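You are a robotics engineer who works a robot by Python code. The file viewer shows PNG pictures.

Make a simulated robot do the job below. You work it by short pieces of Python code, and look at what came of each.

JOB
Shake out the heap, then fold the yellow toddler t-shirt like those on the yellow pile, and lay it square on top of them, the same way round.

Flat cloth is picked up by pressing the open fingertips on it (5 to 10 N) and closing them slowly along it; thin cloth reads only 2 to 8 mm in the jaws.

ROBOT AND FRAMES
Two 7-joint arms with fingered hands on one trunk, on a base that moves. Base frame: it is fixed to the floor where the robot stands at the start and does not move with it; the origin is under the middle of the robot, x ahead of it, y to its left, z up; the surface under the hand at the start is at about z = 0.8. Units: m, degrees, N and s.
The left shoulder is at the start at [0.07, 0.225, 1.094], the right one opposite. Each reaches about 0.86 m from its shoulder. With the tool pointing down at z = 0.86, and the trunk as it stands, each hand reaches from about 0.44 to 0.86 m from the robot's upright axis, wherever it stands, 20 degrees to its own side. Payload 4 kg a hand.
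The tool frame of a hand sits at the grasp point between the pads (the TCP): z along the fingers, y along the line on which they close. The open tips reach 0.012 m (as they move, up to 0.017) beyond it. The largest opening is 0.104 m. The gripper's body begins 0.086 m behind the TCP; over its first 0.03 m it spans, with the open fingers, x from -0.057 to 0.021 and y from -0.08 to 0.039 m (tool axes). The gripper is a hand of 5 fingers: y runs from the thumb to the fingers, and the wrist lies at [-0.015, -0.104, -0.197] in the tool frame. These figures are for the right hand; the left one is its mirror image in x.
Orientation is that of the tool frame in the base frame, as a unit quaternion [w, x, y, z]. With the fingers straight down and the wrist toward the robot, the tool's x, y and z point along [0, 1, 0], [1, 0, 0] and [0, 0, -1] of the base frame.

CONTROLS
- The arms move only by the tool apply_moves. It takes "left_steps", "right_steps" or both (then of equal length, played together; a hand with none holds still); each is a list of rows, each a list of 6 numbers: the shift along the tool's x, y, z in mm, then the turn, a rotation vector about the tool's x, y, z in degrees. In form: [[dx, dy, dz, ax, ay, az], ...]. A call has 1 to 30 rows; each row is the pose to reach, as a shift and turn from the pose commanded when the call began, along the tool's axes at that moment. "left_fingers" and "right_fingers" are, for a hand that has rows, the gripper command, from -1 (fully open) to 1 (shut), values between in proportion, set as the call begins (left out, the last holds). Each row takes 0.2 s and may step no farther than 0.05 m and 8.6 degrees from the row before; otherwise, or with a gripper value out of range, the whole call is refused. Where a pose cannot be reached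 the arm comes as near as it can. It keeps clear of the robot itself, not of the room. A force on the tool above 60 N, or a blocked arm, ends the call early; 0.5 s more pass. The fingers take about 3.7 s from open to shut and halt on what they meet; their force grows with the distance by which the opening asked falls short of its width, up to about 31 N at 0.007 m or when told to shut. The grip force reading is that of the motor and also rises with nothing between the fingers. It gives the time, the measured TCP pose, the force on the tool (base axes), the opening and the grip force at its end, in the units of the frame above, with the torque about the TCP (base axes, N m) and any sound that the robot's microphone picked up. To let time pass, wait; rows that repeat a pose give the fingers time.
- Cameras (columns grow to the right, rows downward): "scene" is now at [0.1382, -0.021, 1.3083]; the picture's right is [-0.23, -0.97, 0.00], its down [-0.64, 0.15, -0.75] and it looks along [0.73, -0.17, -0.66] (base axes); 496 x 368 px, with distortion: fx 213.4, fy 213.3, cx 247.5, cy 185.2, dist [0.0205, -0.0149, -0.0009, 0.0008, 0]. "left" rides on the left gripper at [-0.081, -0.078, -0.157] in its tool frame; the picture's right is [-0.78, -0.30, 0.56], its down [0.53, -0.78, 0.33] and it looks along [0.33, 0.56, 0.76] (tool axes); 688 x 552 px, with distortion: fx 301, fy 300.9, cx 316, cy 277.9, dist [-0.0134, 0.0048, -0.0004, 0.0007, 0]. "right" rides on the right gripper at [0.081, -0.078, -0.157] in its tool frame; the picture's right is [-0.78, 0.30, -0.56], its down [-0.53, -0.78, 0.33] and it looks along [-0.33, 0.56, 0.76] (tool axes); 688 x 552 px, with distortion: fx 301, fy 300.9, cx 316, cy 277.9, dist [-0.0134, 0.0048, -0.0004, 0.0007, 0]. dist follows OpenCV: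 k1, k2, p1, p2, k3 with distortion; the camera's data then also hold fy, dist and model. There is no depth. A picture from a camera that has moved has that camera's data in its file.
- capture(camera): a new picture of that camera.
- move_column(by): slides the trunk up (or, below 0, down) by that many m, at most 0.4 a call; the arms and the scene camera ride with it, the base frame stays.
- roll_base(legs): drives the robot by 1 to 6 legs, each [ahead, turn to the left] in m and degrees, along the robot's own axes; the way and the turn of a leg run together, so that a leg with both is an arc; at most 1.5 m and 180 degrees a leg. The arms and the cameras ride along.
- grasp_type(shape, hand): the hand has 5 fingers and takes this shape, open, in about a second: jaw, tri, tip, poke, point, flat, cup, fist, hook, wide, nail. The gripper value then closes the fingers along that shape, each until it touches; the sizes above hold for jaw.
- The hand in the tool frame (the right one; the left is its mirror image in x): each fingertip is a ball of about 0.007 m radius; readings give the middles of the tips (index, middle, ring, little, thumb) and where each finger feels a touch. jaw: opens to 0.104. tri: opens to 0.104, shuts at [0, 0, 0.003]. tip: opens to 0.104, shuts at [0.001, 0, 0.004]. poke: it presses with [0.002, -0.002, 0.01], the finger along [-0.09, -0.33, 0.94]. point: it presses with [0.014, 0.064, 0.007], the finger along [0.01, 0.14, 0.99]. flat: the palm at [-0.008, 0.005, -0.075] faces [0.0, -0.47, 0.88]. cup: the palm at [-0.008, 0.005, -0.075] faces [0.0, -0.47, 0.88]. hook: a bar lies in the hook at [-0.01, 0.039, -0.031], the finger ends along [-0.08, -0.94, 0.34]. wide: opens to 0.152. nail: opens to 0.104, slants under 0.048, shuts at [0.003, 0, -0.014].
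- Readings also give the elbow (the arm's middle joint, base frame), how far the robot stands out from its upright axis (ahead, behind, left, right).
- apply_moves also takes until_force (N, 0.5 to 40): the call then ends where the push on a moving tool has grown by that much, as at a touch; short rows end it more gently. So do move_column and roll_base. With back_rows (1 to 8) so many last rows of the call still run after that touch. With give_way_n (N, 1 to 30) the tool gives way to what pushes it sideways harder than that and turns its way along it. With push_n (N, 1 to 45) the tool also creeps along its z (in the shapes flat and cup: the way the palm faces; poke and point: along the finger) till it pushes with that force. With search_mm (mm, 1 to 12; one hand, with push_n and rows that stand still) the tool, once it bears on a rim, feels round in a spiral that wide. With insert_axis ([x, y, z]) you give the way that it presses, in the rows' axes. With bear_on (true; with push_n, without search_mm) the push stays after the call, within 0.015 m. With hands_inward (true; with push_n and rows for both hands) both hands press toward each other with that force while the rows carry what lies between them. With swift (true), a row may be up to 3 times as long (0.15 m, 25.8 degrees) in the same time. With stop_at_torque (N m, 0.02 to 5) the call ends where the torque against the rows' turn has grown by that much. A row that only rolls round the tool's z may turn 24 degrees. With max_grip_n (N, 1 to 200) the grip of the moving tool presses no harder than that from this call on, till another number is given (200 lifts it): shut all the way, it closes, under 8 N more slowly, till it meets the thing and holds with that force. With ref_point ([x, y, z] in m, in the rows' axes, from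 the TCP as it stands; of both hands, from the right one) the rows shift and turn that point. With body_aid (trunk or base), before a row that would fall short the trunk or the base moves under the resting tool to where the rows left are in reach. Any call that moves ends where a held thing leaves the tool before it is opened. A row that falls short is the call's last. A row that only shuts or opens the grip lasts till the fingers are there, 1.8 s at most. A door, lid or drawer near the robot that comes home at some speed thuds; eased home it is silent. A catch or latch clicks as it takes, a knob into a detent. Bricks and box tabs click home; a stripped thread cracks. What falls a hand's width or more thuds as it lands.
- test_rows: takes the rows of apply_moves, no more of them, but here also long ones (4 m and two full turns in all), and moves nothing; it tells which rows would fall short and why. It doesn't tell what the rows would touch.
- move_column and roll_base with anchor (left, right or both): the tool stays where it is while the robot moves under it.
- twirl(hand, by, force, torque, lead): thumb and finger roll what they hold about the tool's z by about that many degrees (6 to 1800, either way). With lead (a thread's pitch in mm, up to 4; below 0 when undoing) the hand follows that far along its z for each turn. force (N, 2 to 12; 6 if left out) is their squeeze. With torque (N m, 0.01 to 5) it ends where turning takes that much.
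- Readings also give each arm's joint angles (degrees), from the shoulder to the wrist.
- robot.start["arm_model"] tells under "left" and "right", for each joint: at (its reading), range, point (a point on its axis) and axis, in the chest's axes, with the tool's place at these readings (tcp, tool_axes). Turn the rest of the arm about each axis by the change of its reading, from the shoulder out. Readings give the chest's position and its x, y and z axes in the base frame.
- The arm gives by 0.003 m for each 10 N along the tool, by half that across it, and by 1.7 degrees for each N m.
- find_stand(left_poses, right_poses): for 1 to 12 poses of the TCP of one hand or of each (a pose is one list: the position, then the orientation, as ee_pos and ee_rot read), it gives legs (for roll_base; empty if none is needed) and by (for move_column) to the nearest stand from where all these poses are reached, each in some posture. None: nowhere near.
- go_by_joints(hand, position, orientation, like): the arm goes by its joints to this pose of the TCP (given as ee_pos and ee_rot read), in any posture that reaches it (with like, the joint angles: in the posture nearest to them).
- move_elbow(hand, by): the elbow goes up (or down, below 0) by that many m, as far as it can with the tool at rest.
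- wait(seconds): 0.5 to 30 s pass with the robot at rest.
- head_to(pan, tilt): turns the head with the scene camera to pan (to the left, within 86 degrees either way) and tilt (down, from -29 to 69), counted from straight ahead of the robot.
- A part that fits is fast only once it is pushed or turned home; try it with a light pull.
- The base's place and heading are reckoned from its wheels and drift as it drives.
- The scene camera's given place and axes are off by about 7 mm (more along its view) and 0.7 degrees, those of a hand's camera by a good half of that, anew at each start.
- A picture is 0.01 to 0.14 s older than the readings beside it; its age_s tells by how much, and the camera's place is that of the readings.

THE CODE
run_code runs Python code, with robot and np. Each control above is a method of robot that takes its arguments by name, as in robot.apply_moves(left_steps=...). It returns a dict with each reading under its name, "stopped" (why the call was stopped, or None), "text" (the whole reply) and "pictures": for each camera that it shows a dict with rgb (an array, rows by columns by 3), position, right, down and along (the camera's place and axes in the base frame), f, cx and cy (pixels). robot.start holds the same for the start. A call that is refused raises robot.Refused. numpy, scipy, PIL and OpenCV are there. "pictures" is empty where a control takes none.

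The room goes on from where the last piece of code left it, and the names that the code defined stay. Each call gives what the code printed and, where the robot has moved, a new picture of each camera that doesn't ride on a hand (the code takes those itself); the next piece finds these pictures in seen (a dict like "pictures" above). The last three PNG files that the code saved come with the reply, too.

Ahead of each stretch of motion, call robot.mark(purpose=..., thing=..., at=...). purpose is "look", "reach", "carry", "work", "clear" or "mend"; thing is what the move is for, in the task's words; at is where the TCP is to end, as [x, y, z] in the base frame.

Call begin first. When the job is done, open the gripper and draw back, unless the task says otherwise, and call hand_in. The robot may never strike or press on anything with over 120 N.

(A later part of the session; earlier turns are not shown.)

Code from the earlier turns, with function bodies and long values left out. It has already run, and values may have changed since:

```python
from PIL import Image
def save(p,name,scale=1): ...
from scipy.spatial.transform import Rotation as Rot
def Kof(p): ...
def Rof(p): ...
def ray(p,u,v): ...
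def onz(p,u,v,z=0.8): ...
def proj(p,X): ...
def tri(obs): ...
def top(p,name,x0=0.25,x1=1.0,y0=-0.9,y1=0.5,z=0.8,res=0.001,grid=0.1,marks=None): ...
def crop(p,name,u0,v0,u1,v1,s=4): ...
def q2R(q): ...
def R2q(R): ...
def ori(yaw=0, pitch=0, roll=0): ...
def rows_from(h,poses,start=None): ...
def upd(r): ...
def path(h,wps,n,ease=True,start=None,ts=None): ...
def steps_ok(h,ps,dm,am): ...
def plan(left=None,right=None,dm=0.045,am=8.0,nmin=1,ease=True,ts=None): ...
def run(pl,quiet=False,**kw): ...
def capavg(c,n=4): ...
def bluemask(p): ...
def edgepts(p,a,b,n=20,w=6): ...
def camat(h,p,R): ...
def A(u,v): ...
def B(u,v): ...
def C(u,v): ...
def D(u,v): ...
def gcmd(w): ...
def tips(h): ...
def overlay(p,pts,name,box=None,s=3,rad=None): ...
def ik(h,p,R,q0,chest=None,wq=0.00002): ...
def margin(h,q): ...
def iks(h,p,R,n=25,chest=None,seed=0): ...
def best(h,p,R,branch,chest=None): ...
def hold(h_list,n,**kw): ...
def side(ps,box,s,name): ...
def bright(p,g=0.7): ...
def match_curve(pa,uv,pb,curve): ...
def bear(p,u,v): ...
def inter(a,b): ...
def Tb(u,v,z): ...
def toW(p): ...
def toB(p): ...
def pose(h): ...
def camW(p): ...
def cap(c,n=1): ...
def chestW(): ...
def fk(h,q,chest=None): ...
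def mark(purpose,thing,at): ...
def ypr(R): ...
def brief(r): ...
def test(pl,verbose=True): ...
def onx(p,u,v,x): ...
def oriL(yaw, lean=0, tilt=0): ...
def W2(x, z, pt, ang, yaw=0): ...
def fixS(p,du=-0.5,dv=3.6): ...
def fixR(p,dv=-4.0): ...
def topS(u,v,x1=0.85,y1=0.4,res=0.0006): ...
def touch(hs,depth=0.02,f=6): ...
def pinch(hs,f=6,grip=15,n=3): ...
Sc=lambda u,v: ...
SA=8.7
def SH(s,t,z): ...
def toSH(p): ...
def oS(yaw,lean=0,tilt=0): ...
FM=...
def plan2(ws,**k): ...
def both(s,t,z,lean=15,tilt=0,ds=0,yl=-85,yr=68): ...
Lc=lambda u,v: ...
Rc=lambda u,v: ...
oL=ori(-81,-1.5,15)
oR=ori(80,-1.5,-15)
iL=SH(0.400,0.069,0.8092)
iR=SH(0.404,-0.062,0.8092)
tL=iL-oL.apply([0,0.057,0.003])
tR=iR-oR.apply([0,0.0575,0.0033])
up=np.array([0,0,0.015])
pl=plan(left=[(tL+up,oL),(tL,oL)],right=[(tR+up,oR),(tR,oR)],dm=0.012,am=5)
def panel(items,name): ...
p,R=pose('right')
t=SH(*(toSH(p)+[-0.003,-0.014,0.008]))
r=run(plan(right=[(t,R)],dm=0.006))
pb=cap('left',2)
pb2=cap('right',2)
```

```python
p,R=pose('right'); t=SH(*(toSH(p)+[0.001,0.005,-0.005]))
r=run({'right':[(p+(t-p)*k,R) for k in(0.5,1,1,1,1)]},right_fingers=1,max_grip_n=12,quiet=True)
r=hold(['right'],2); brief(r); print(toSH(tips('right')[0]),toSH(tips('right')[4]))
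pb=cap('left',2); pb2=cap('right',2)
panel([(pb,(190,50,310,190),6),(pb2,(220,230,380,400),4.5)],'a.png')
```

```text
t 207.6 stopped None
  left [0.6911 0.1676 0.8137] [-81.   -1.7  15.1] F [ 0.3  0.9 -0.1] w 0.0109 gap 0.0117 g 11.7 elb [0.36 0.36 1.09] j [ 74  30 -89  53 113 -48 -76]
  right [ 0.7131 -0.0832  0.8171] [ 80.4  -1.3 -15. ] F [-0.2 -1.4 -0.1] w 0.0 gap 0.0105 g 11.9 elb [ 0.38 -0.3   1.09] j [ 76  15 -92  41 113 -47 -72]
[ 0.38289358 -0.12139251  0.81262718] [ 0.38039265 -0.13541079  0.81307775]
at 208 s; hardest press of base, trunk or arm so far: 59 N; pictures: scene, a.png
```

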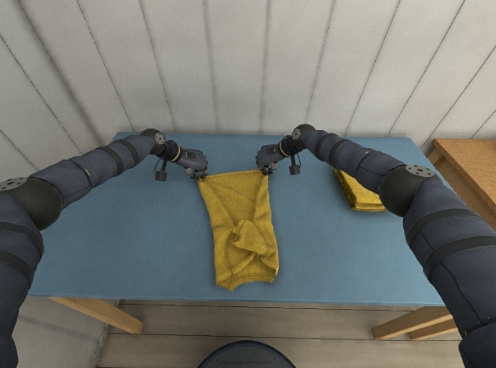

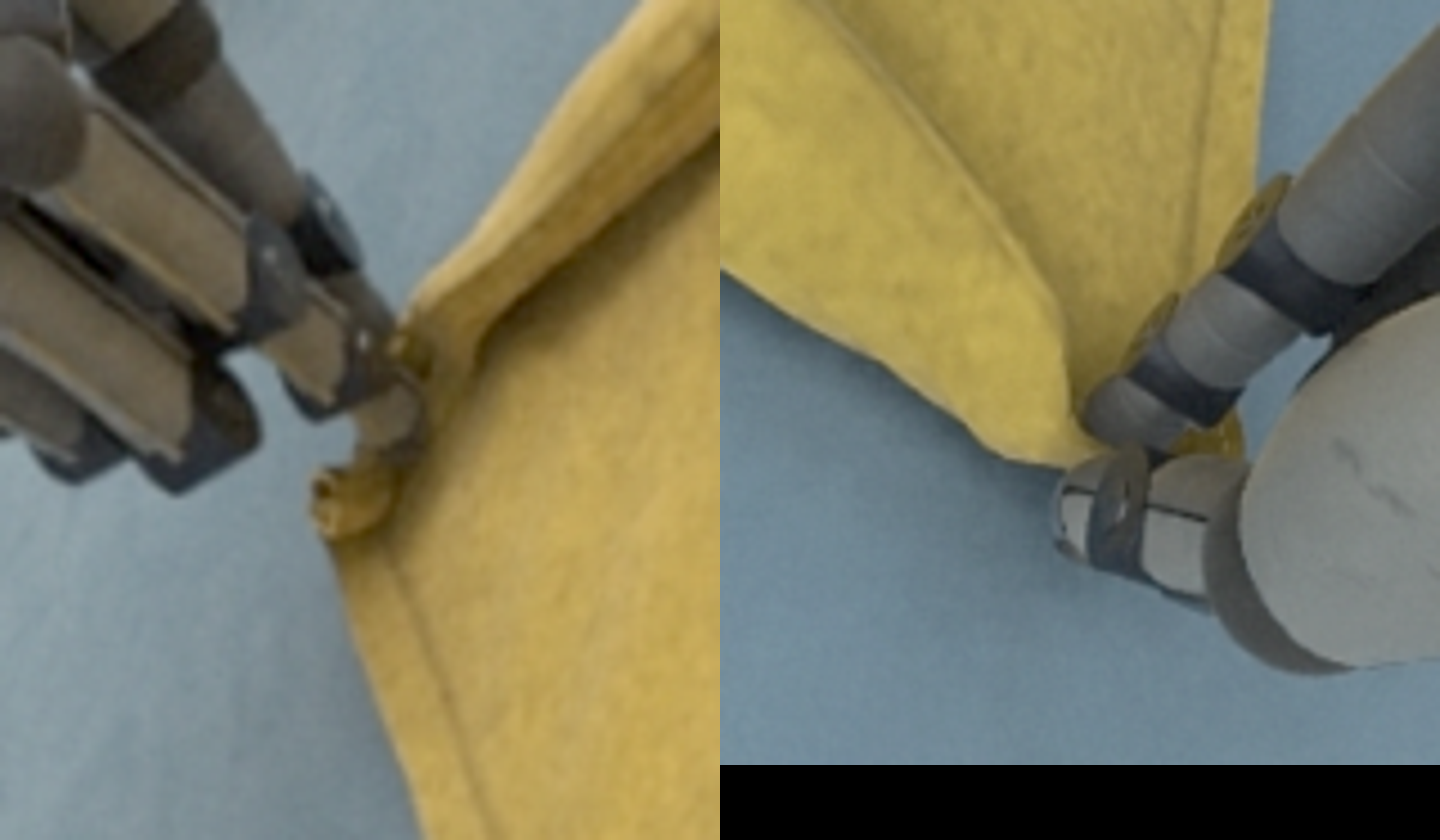

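```python
def tiltS(R,a): return Rot.from_rotvec(np.radians(a)*(SH(1,0,0)-SH(0,0,0)))*R
wp=[(SH(0.398,0.118,0.830),tiltS(oL,2)),(SH(0.398,0.095,0.843),tiltS(oL,6)),(SH(0.397,0.065,0.840),tiltS(oL,12)),(SH(0.397,0.042,0.824),tiltS(oL,18))]
pl=plan(left=wp,dm=0.012)
if test(pl):
    mark('work','left hem corner of the yellow t-shirt',wp[-1][0])
    r=run(pl)
    pb=cap('left',2); pb2=fixR(cap('right',2))
    panel([(pb,(200,100,560,450),2.2),(pb2,(100,50,450,400),2.2)],'a.png')
    pS19=fixS(cap('scene',3)); top(bright(pS19),'c.png',0.26,0.85,-0.23,0.27,z=0.808,res=0.0006,grid=0.05,marks=FM)
```

```text
12 rows: ['every row is in reach']
t 210.4 stopped None
  left [0.7019 0.0846 0.824 ] [-80.9 -19.4  15. ] F [0.9 0.9 0.5] w 0.0109 gap 0.0125 g 12.1 elb [0.4  0.26 1.12] j [  82   10 -101   42  100  -55  -58]
  right [ 0.7133 -0.0832  0.817 ] [ 80.4  -1.3 -15. ] F [-0.3 -1.4 -0.2] w 0.0 gap 0.0112 g 11.9 elb [ 0.38 -0.3   1.09] j [ 76  14 -92  41 113 -47 -73]
at 210 s; hardest press of base, trunk or arm so far: 59 N; pictures: scene, a.png, c.png
```

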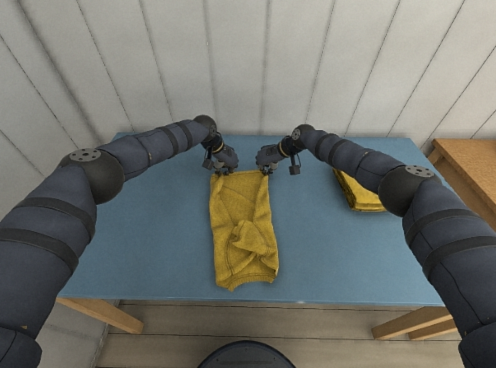

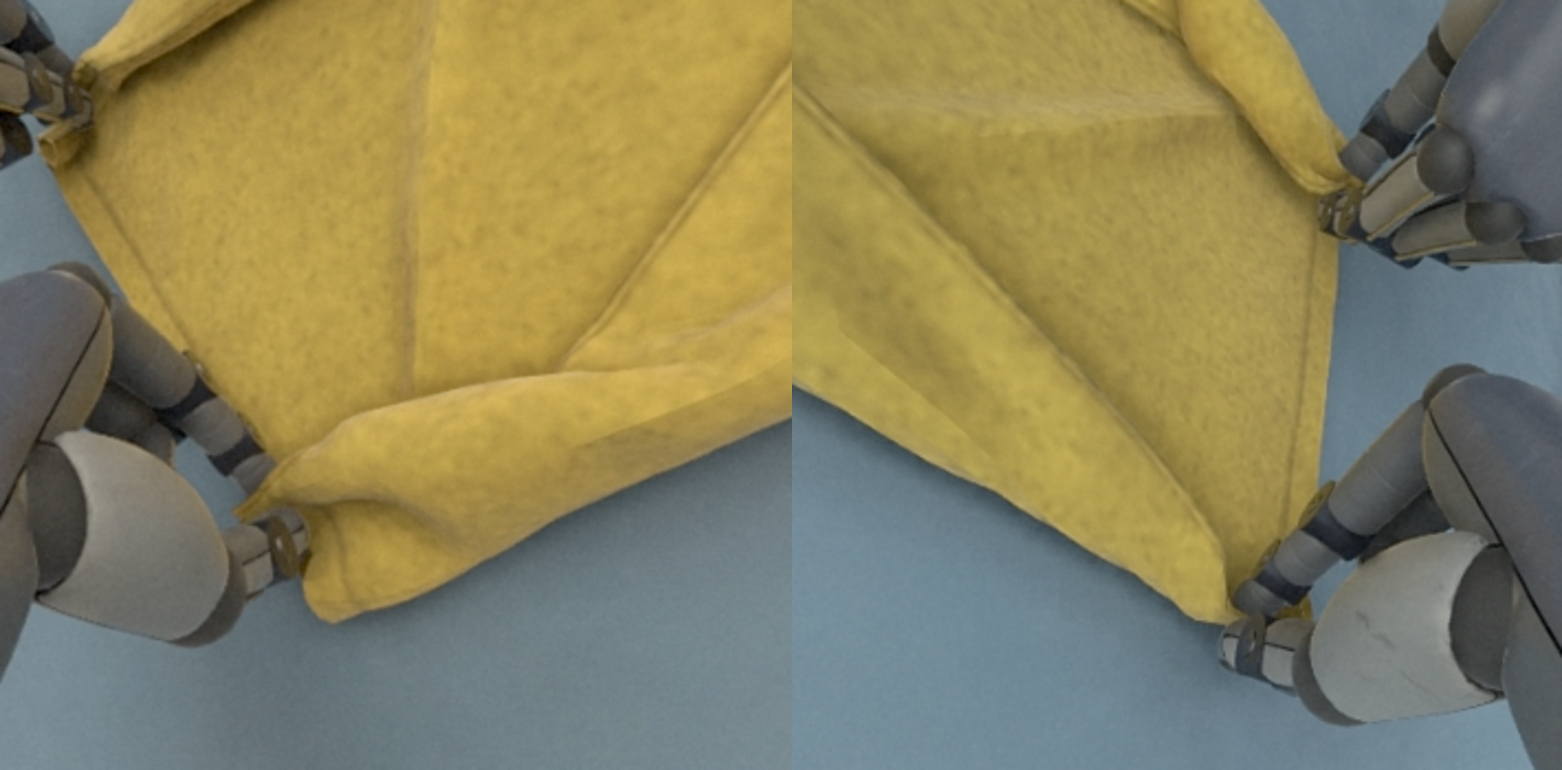

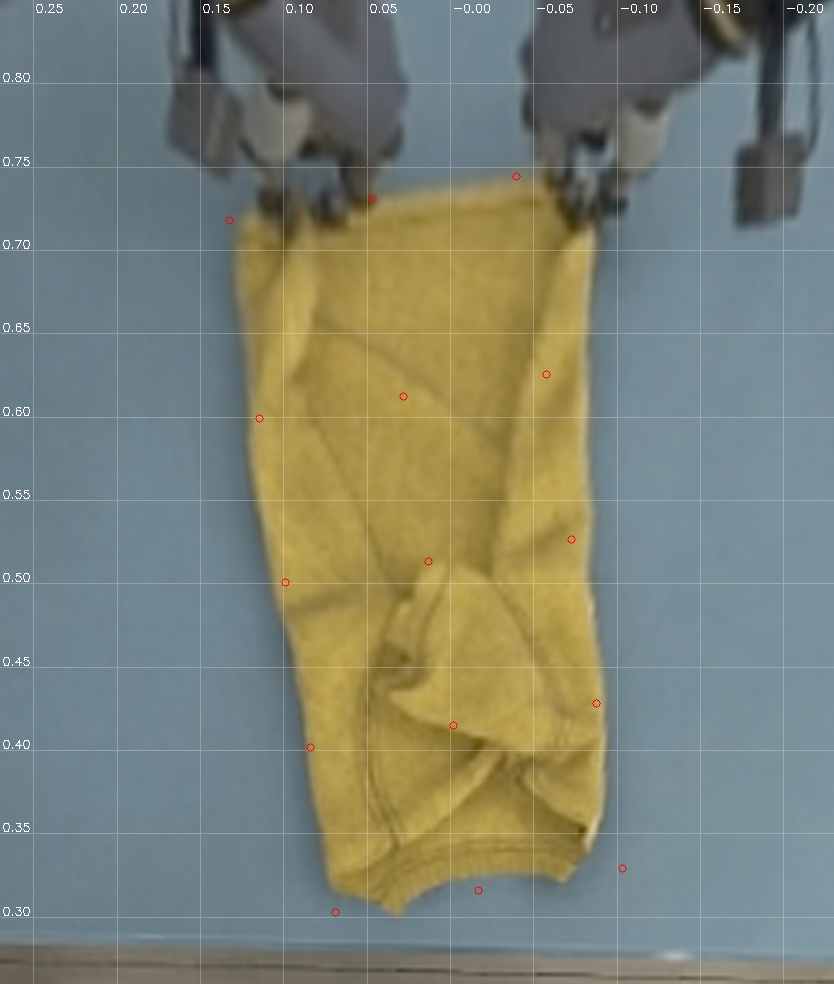

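```python
wp=[(SH(0.404,0.047,0.836),tiltS(oL,18)),(SH(0.408,0.043,0.832),tiltS(oL,20)),(SH(0.405,0.042,0.822),tiltS(oL,22))]
mark('work','left hem corner of the yellow t-shirt',wp[-1][0])
r=run(plan(left=wp,dm=0.007))
pa=cap('left')
r=hold(['left'],2,left_fingers=gcmd(0.03))
pb=cap('left')
panel([(pa,(200,100,560,450),2.2),(pb,(200,100,560,450),2.2)],'a.png')
pS19=fixS(cap('scene',3)); top(bright(pS19),'c.png',0.26,0.85,-0.23,0.27,z=0.808,res=0.0006,grid=0.05,marks=FM)
```

```text
t 212.3 stopped None
  left [0.7097 0.0863 0.8222] [-80.8 -23.5  15.2] F [1.4 0.3 0.5] w 0.0109 gap 0.0125 g 11.4 elb [0.4  0.23 1.12] j [  81    5 -101   34   99  -58  -61]
  right [ 0.7132 -0.083   0.817 ] [ 80.4  -1.3 -15. ] F [-0.  -0.9 -0.4] w 0.0 gap 0.0112 g 12.0 elb [ 0.38 -0.3   1.09] j [ 76  14 -92  41 113 -47 -73]
at 214 s; hardest press of base, trunk or arm so far: 59 N; pictures: scene, a.png, c.png
```

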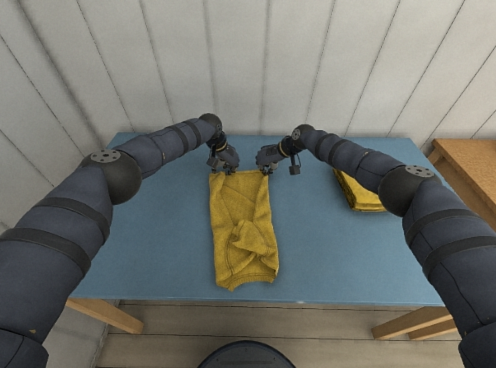

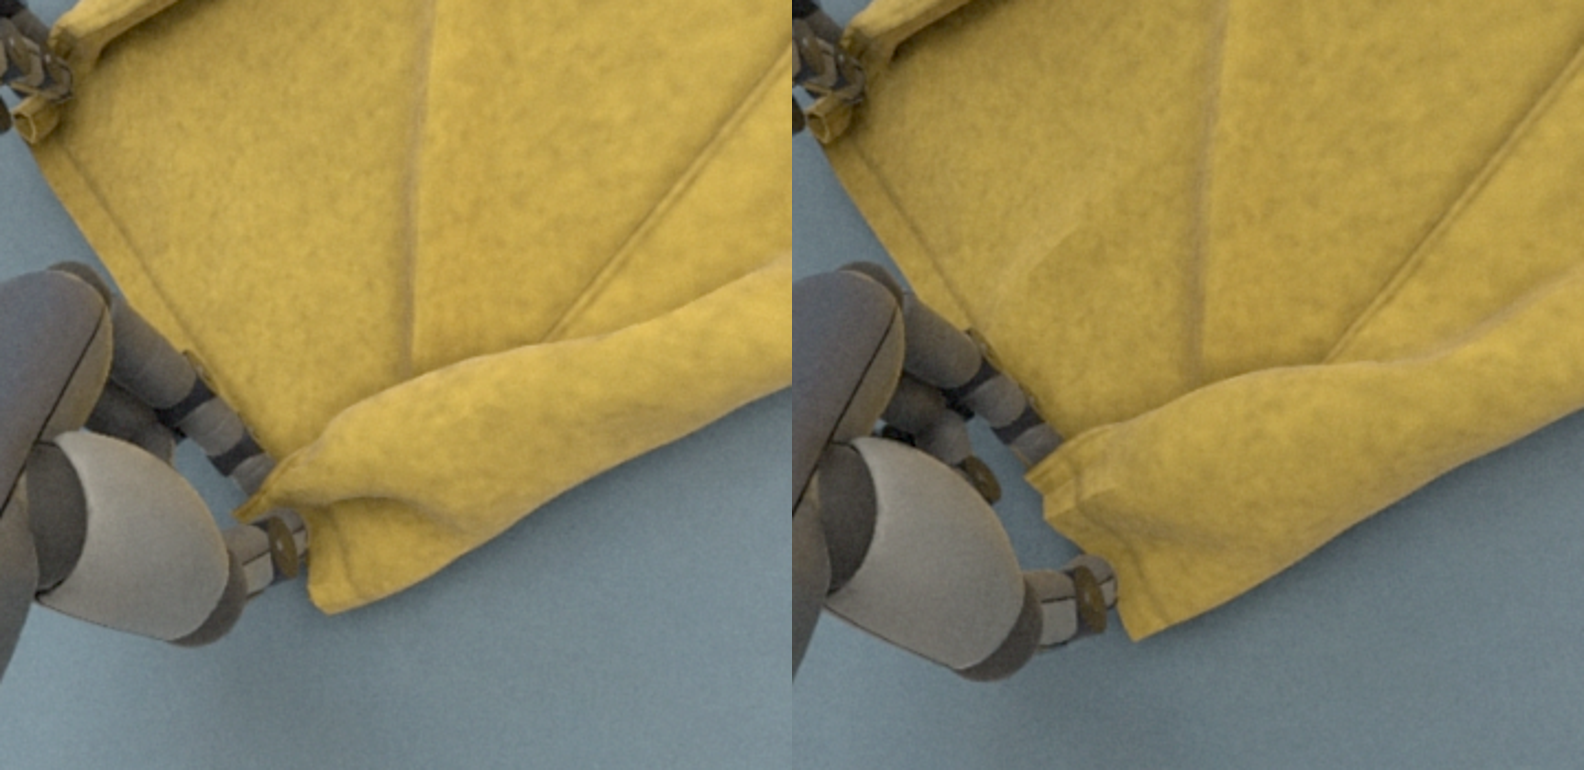

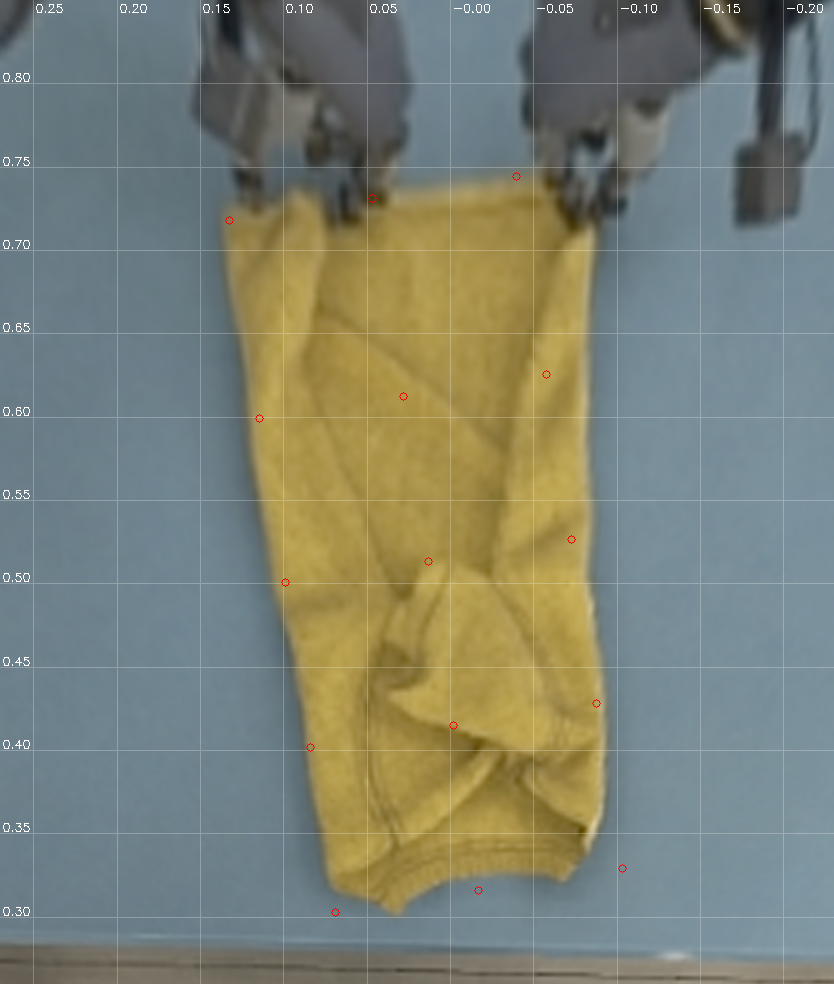

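```python
mark('clear','left hem corner of the yellow t-shirt',SH(0.33,0.17,0.90))
wp=[(SH(0.408,0.028,0.824),tiltS(oL,20)),(SH(0.412,0.024,0.85),tiltS(oL,12)),(SH(0.39,0.07,0.885),tiltS(oL,4)),(SH(0.33,0.17,0.90),ori(-75,0,5))]
pl=plan(left=wp,dm=0.025,ts=[0.2,0.42,0.7,1])
if test(pl):
    r=run(pl)
    wp=[(SH(0.383,-0.122,0.830),tiltS(oR,-2)),(SH(0.386,-0.098,0.850),tiltS(oR,-4))]
    pl=plan(right=wp,dm=0.012)
    if not r['stopped'] and test(pl):
        mark('work','right hem corner of the yellow t-shirt',SH(0.39,-0.035,0.824))
        r=run(pl)
    pb=cap('left',2); pb2=fixR(cap('right',2))
    panel([(pb,(150,0,550,350),2.2),(pb2,(100,100,450,450),2.2)],'a.png')
    pS19=fixS(cap('scene',3)); top(bright(pS19),'c.png',0.26,0.85,-0.23,0.27,z=0.808,res=0.0006,grid=0.05,marks=FM)
```

```text
16 rows: ['every row is in reach']
t 217.1 stopped None
  left [0.6172 0.2019 0.8997] [-75.3  -0.1   5.1] F [-0.2  0.3  0.1] w 0.0301 gap 0.0324 g 0.0 elb [0.31 0.44 1.14] j [ 83  46 -91  76 114 -55 -56]
  right [ 0.713  -0.0825  0.8172] [ 80.4  -1.3 -15. ] F [ 0.5 -1.5 -0.3] w 0.0 gap 0.0112 g 11.6 elb [ 0.38 -0.3   1.09] j [ 76  14 -92  41 113 -47 -73]
5 rows: ['every row is in reach']
t 218.5 stopped None
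  left [0.6174 0.2017 0.8997] [-75.3  -0.2   5. ] F [-0.2  0.   0.5] w 0.0301 gap 0.0324 g 0.0 elb [0.31 0.44 1.14] j [ 83  46 -91  76 114 -55 -56]
  right [ 0.7123 -0.0551  0.8501] [ 79.8  -5.4 -16.4] F [ 0.  -2.9 -1.5] w 0.0 gap 0.0112 g 12.1 elb [ 0.39 -0.28  1.12] j [ 81  12 -96  45 107 -47 -61]
at 219 s; hardest press of base, trunk or arm so far: 59 N; pictures: scene, a.png, c.png
```

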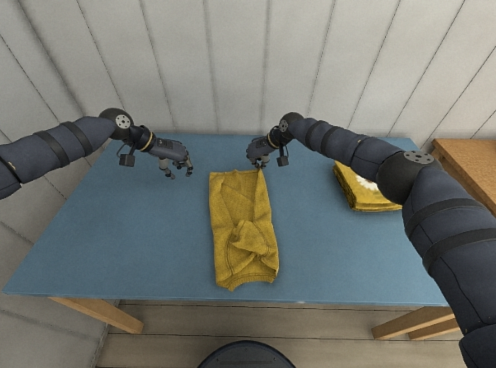

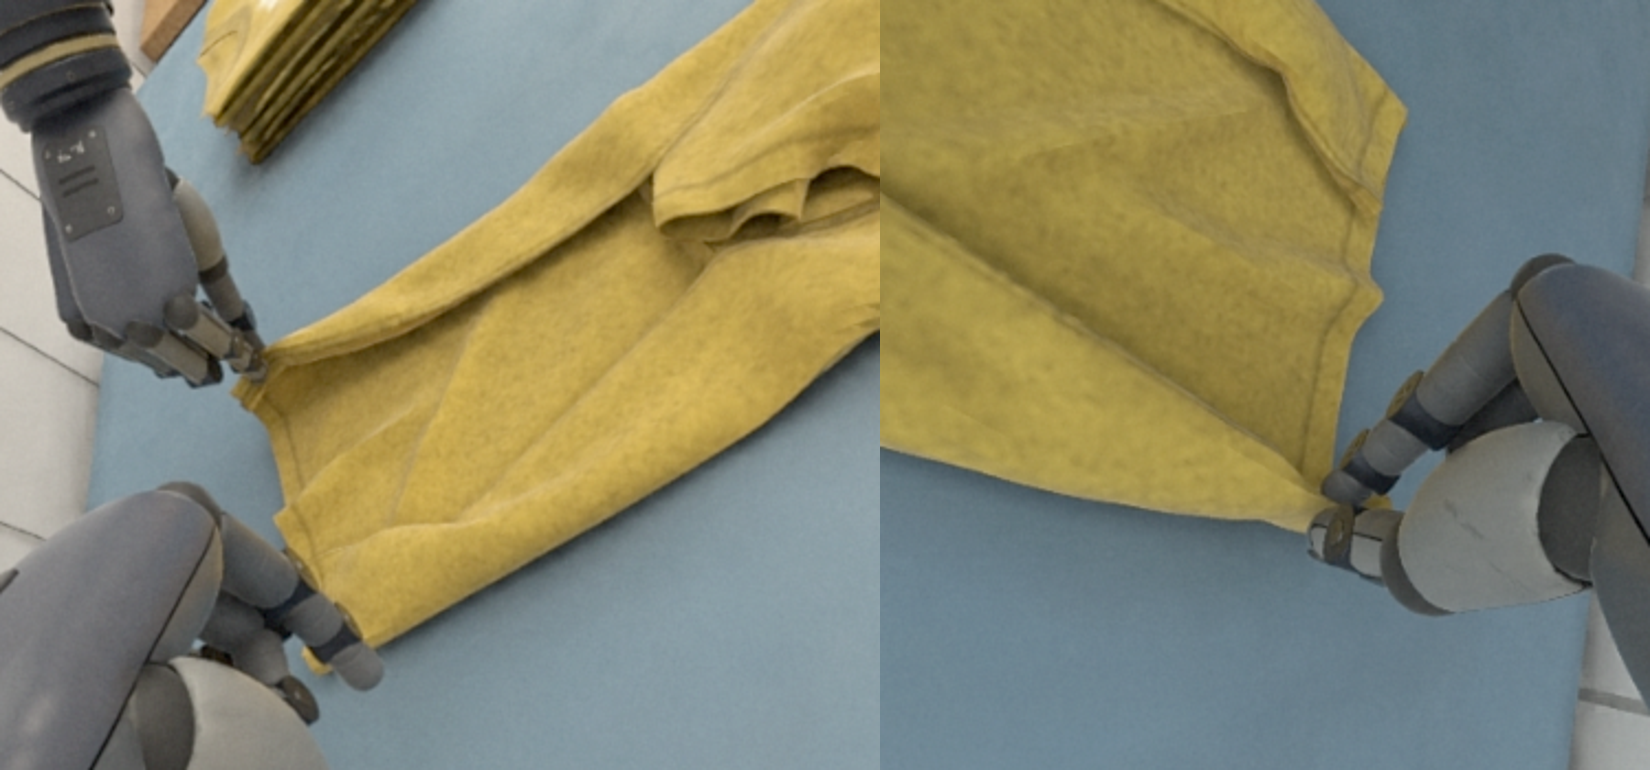

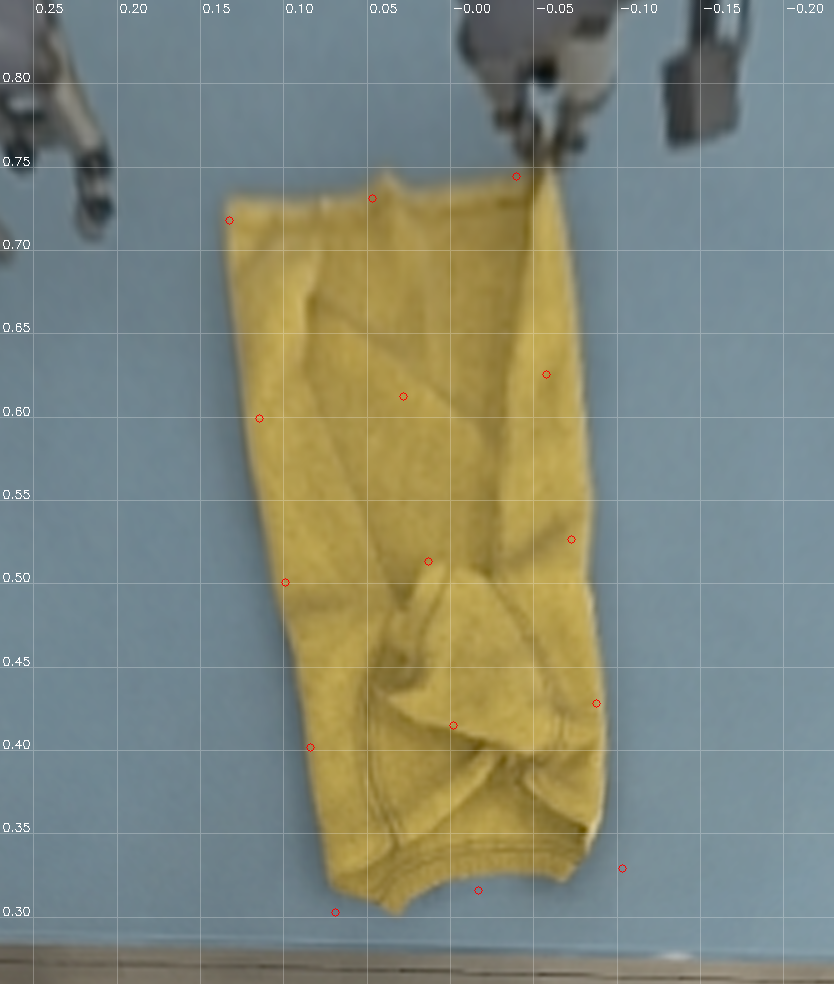

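```python
oR2=ori(72,-1.5,-18)
wp=[(SH(0.389,-0.078,0.856),tiltS(oR,-7)),(SH(0.392,-0.048,0.848),tiltS(oR2,-12)),(SH(0.393,-0.028,0.825),tiltS(oR2,-17))]
pl=plan(right=wp,dm=0.012)
if test(pl):
    r=run(pl)
    pb=cap('left',2); pb2=fixR(cap('right',2))
    panel([(pb,(150,0,550,350),2.2),(pb2,(100,100,450,450),2.2)],'a.png')
    pS19=fixS(cap('scene',3)); top(bright(pS19),'c.png',0.26,0.85,-0.23,0.27,z=0.808,res=0.0006,grid=0.05,marks=FM)
```

```text
10 rows: ['every row is in reach']
t 220.9 stopped None
  left [0.6174 0.202  0.8995] [-75.3  -0.2   5. ] F [0.8 0.2 0.5] w 0.0301 gap 0.0324 g 0.2 elb [0.31 0.44 1.14] j [ 83  46 -91  76 114 -55 -56]
  right [0.709 0.015 0.825] [ 70.8 -16.8 -25.8] F [ 0.5 -1.7 -2.4] w 0.0 gap 0.0112 g 12.3 elb [ 0.39 -0.19  1.13] j [  84   -4 -112   40   91  -43  -34]
at 221 s; hardest press of base, trunk or arm so far: 59 N; pictures: scene, a.png, c.png
```

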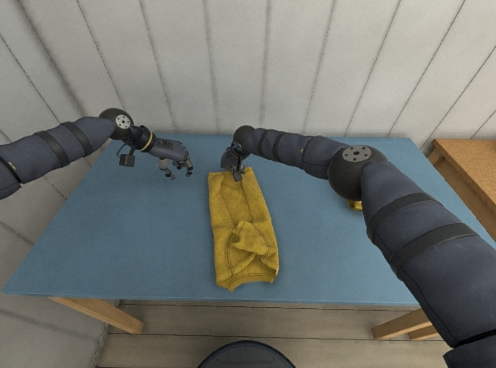

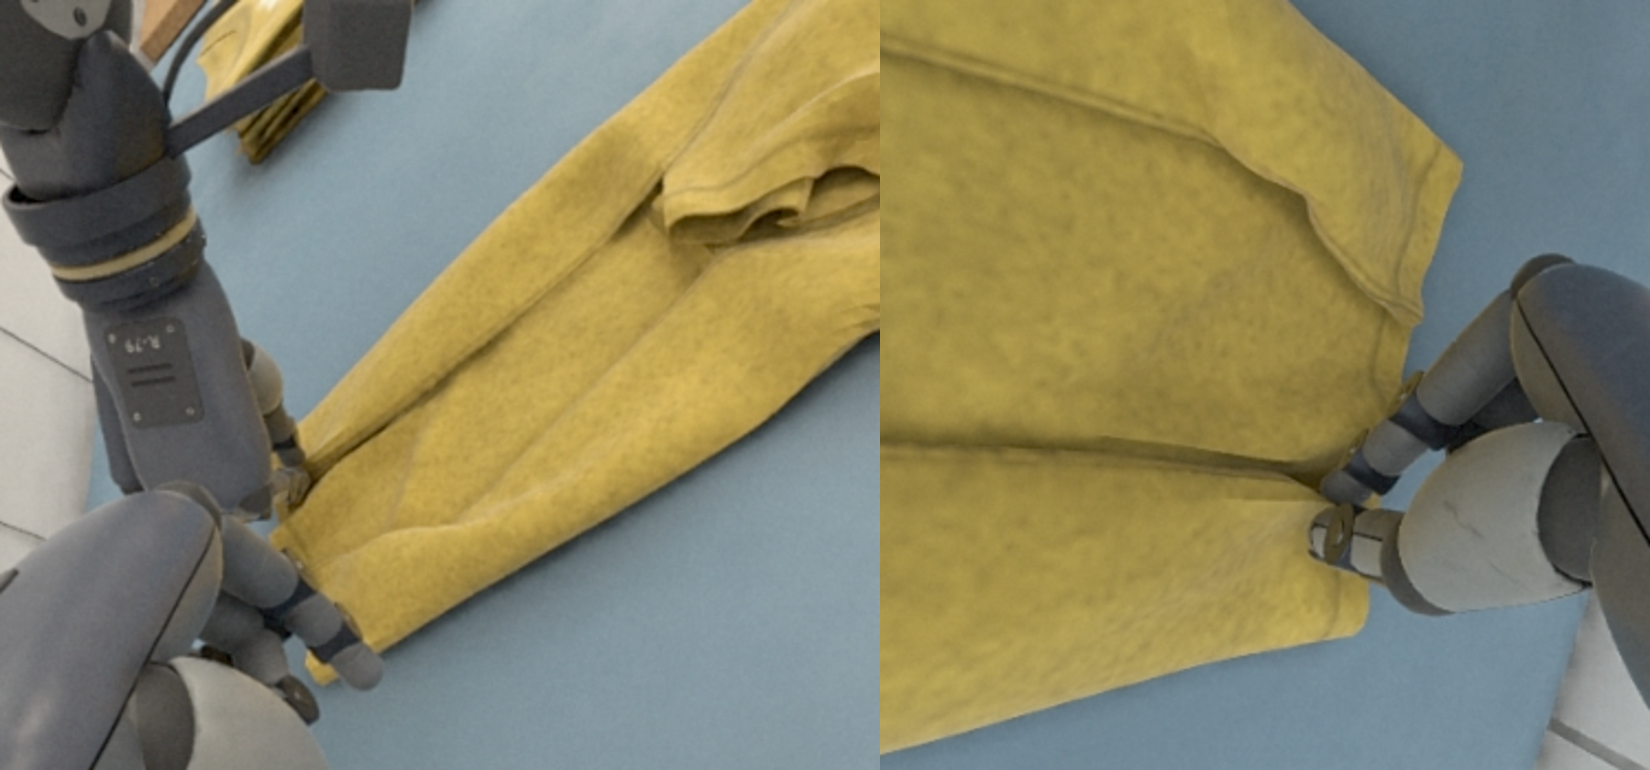

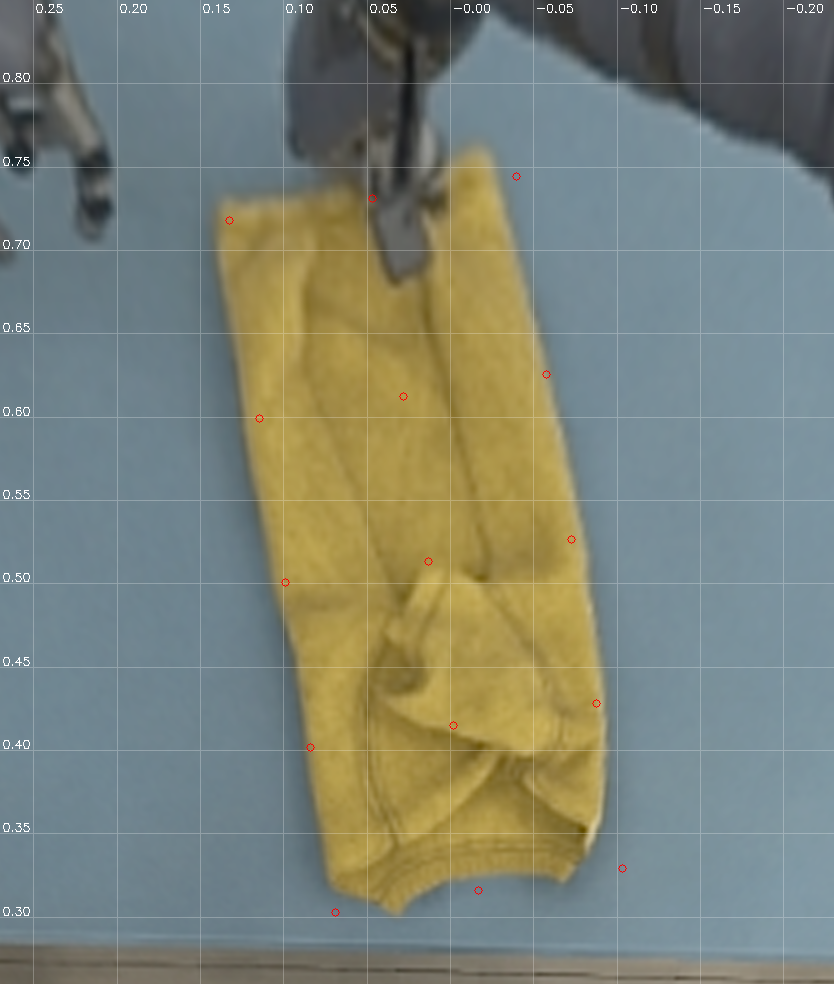

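```python
mark('clear','right hem corner of the yellow t-shirt',SH(0.39,-0.03,0.87))
r=run(plan(right=[(SH(0.392,-0.035,0.823),tiltS(oR2,-17))],dm=0.006),quiet=True)
r=hold(['right'],2,right_fingers=gcmd(0.03))
wp=[(SH(0.394,-0.025,0.826),tiltS(oR2,-16)),(SH(0.396,-0.022,0.865),tiltS(oR2,-8))]
r=run(plan(right=wp,dm=0.015))
pb=cap('left',2); pb2=fixR(cap('right',2))
panel([(pb,(150,0,550,350),2.2),(pb2,(100,100,450,450),2.2)],'a.png')
pS19=fixS(cap('scene',3)); top(bright(pS19),'c.png',0.26,0.85,-0.23,0.27,z=0.808,res=0.0006,grid=0.05,marks=FM)
```

```text
t 224.4 stopped None
  left [0.6173 0.2014 0.8996] [-75.3  -0.4   5. ] F [ 0.5  1.2 -0.3] w 0.0301 gap 0.0324 g 0.0 elb [0.31 0.44 1.14] j [ 83  46 -91  76 114 -55 -56]
  right [0.71  0.021 0.865] [ 71.7  -8.4 -21.5] F [ 0.9 -1.3 -1.4] w 0.0311 gap 0.0319 g 0.2 elb [ 0.4  -0.23  1.12] j [ 83   3 -97  47  87 -45 -35]
at 224 s; hardest press of base, trunk or arm so far: 59 N; pictures: scene, a.png, c.png
```

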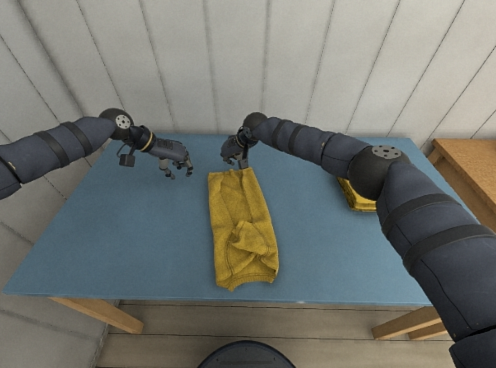

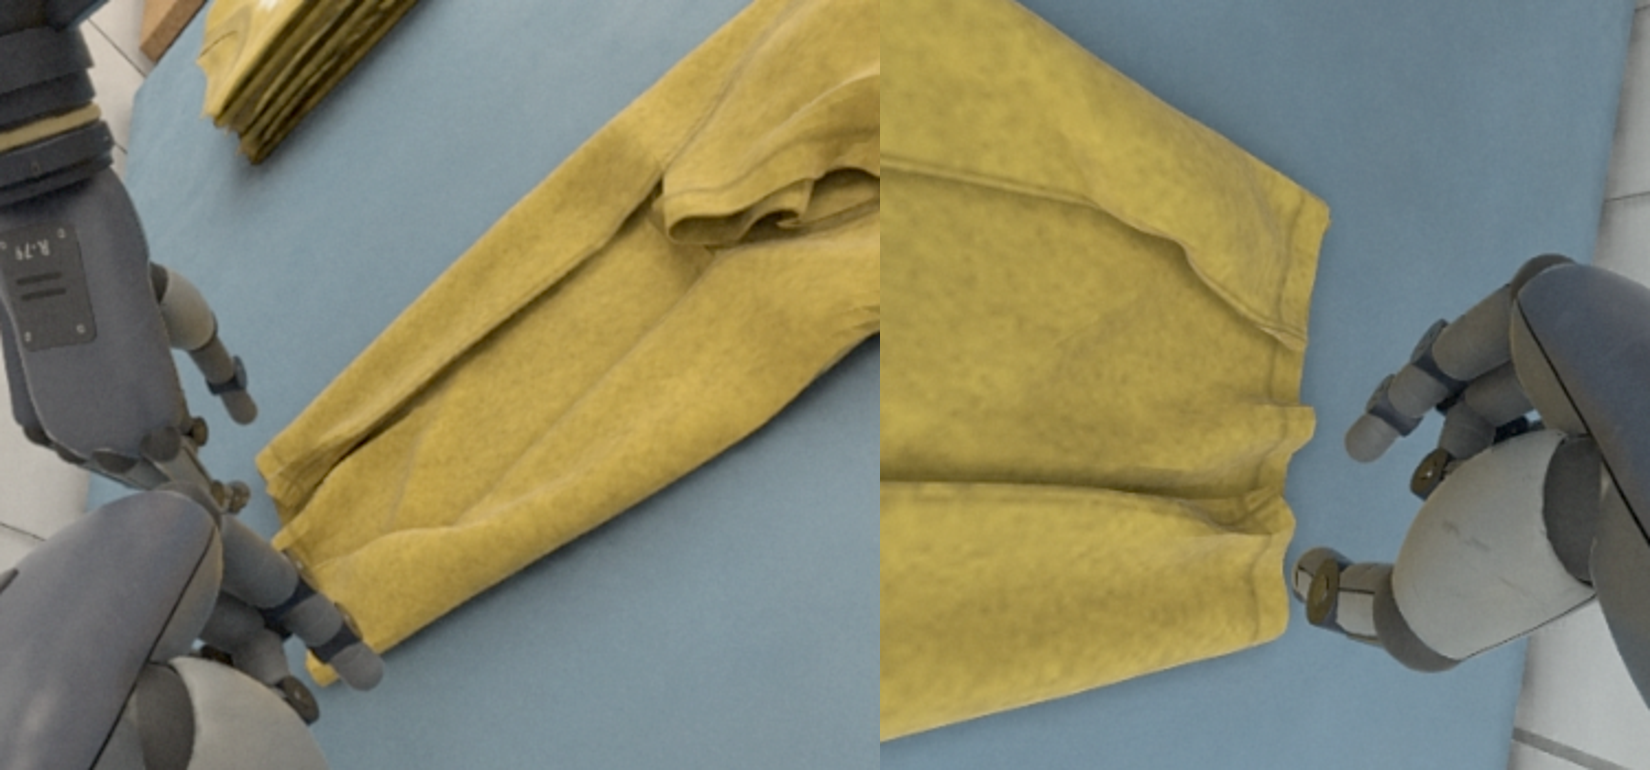

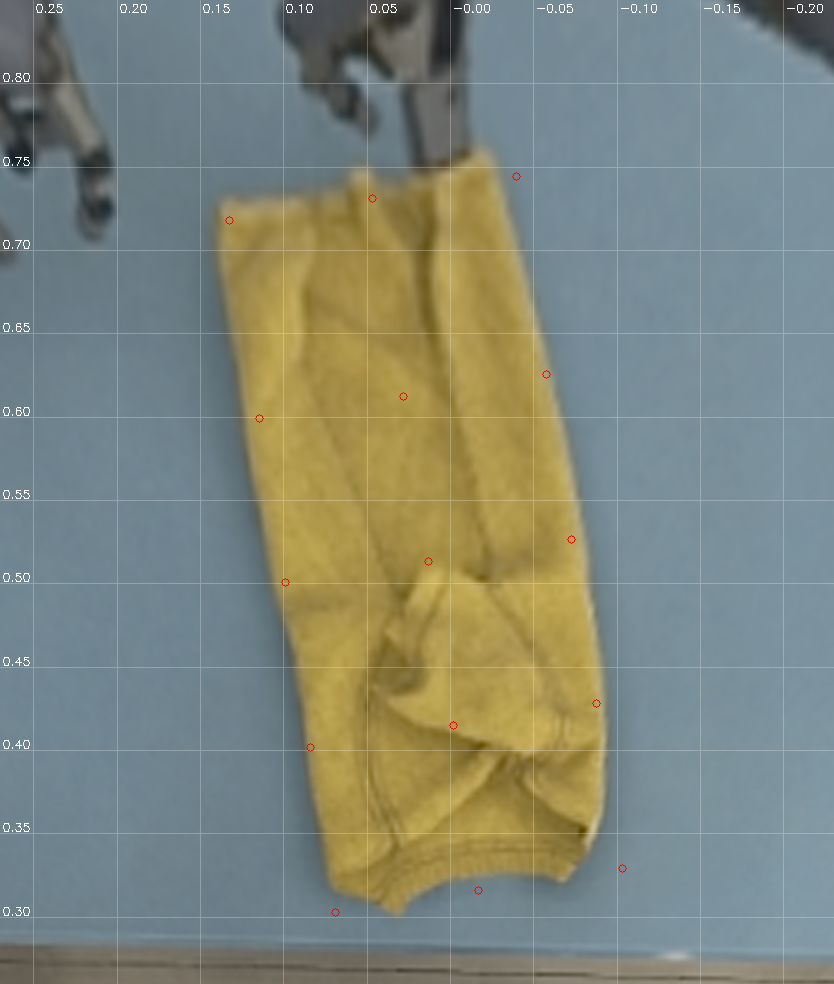

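```python
CH=chestW()
def pair(s,tl,tr,z,yaw,pitch,roll,ds=0):
    return (SH(s,tl,z),ori(SA-yaw,pitch,-roll)),(SH(s+ds,tr,z),ori(SA+yaw,pitch,roll))
def testposes(ws):
    r=robot.test_rows(left_steps=rows_from('left',[w[0] for w in ws]),right_steps=rows_from('right',[w[1] for w in ws]))
    print([l for l in r['text'].split('\n') if 'fingertips' not in l])
for w in [pair(0.03,0.066,-0.062,0.815,12,0,18),pair(0.03,0.066,-0.062,0.815,12,15,18),pair(0.41,0.07,-0.058,0.83,12,-10,18),pair(0.41,0.07,-0.058,0.83,12,0,18)]:
    print([best(h,*w[i],'nat') for i,h in enumerate(('left','right'))])
    testposes([pair(0.3,0.12,-0.12,0.9,30,0,18),w])
```

```text
[(array([ 12.,  39., -57., 141.,   4., -81.,  73.]), 0.0, 3), (array([ 26.,  50., -62., 136.,  25., -63.,  61.]), 0.0, 8)]
['every row is in reach']
[(array([ -8.,  36., -50., 141., -20., -65.,  66.]), 0.0, 3), (array([  5.,  50., -51., 138.,   5., -49.,  57.]), 0.0, 6)]
['every row is in reach']
[(array([ 64.,  20., -61.,  53.,  62., -58.,  30.]), 0.0, 43), (array([ 75.,  -8., -63.,   8.,  81., -53.,  -7.]), 0.0041, 6)]
['right hand would fall short: row 2 (row 2: the arm is stretched; short by 0.007 m and 1.0 degrees; the last pose is in reach with the trunk moved by -0.05 m; with body_aid the robot looks for a place from which the rows are in reach)']
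[(array([ 57.,  25., -56.,  65.,  51., -52.,  35.]), 0.0, 48), (array([ 66.,   5., -59.,  37.,  67., -48.,   6.]), 0.0, 28)]
['every row is in reach']
at 224 s; hardest press of base, trunk or arm so far: 59 N; pictures: scene
```

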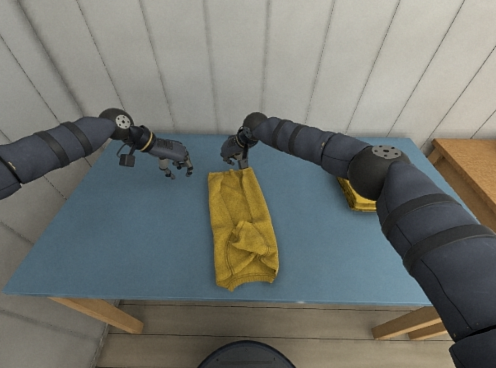

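```python
w=pair(0.04,0.072,-0.068,0.855,14,0,18)
pl=plan(left=[(SH(0.17,0.13,0.905),ori(-42,0,-8)),w[0]],right=[(SH(0.22,-0.085,0.905),ori(48,0,2)),w[1]],ts=[0.55,1])
if test(pl):
    mark('reach','shoulders of the yellow t-shirt',w[1][0])
    r=run(pl,left_fingers=gcmd(0.03),right_fingers=gcmd(0.03))
    pL20=cap('left',2); pR20=fixR(cap('right',2))
    panel([(pL20,(200,0,688,480),1.6),(pR20,(0,0,460,480),1.6)],'a.png')
```

```text
13 rows: ['left hand would fall short: row 13 (row 13: joint 4 at its end (1 is at the shoulder); short by 0.018 m and 4.0 degrees; the last pose is in reach with the trunk moved by 0.05 m; with body_aid the robot looks for a place from which the rows are in reach)']
at 224 s; hardest press of base, trunk or arm so far: 59 N; pictures: scene
```

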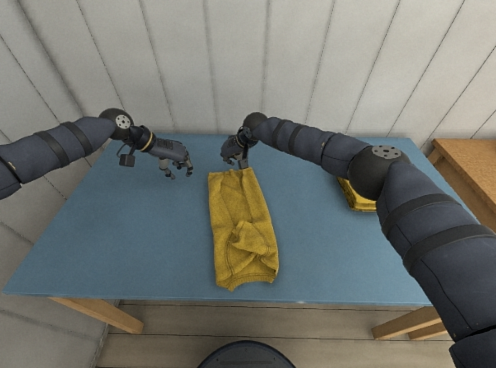

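```python
mark('reach','shoulders of the yellow t-shirt',w[1][0])
r=upd(robot.move_column(by=0.05)); CH=chestW()
pl=plan(left=[(SH(0.17,0.13,0.915),ori(-42,0,-8)),w[0]],right=[(SH(0.22,-0.085,0.915),ori(48,0,2)),w[1]],ts=[0.55,1])
if test(pl):
    r=run(pl,left_fingers=gcmd(0.03),right_fingers=gcmd(0.03))
    pL20=cap('left',2); pR20=fixR(cap('right',2))
    panel([(pL20,(200,0,688,480),1.6),(pR20,(0,0,460,480),1.6)],'a.png')
```

```text
13 rows: ['every row is in reach']
t 228.7 stopped None
  left [0.3448 0.0592 0.8561] [ -4.8   0.1 -18.5] F [ 1.   0.8 -0.1] w 0.0301 gap 0.0324 g 0.1 elb [0.25 0.45 1.07] j [ 52  49 -98 139   7 -72 103]
  right [ 0.366  -0.0784  0.855 ] [22.4  0.3 17.7] F [-0.8 -0.7  1.5] w 0.0311 gap 0.0319 g 0.0 elb [ 0.24 -0.49  1.1 ] j [ 56  54 -95 133  22 -51  80]
at 229 s; hardest press of base, trunk or arm so far: 59 N; pictures: scene, a.png
```

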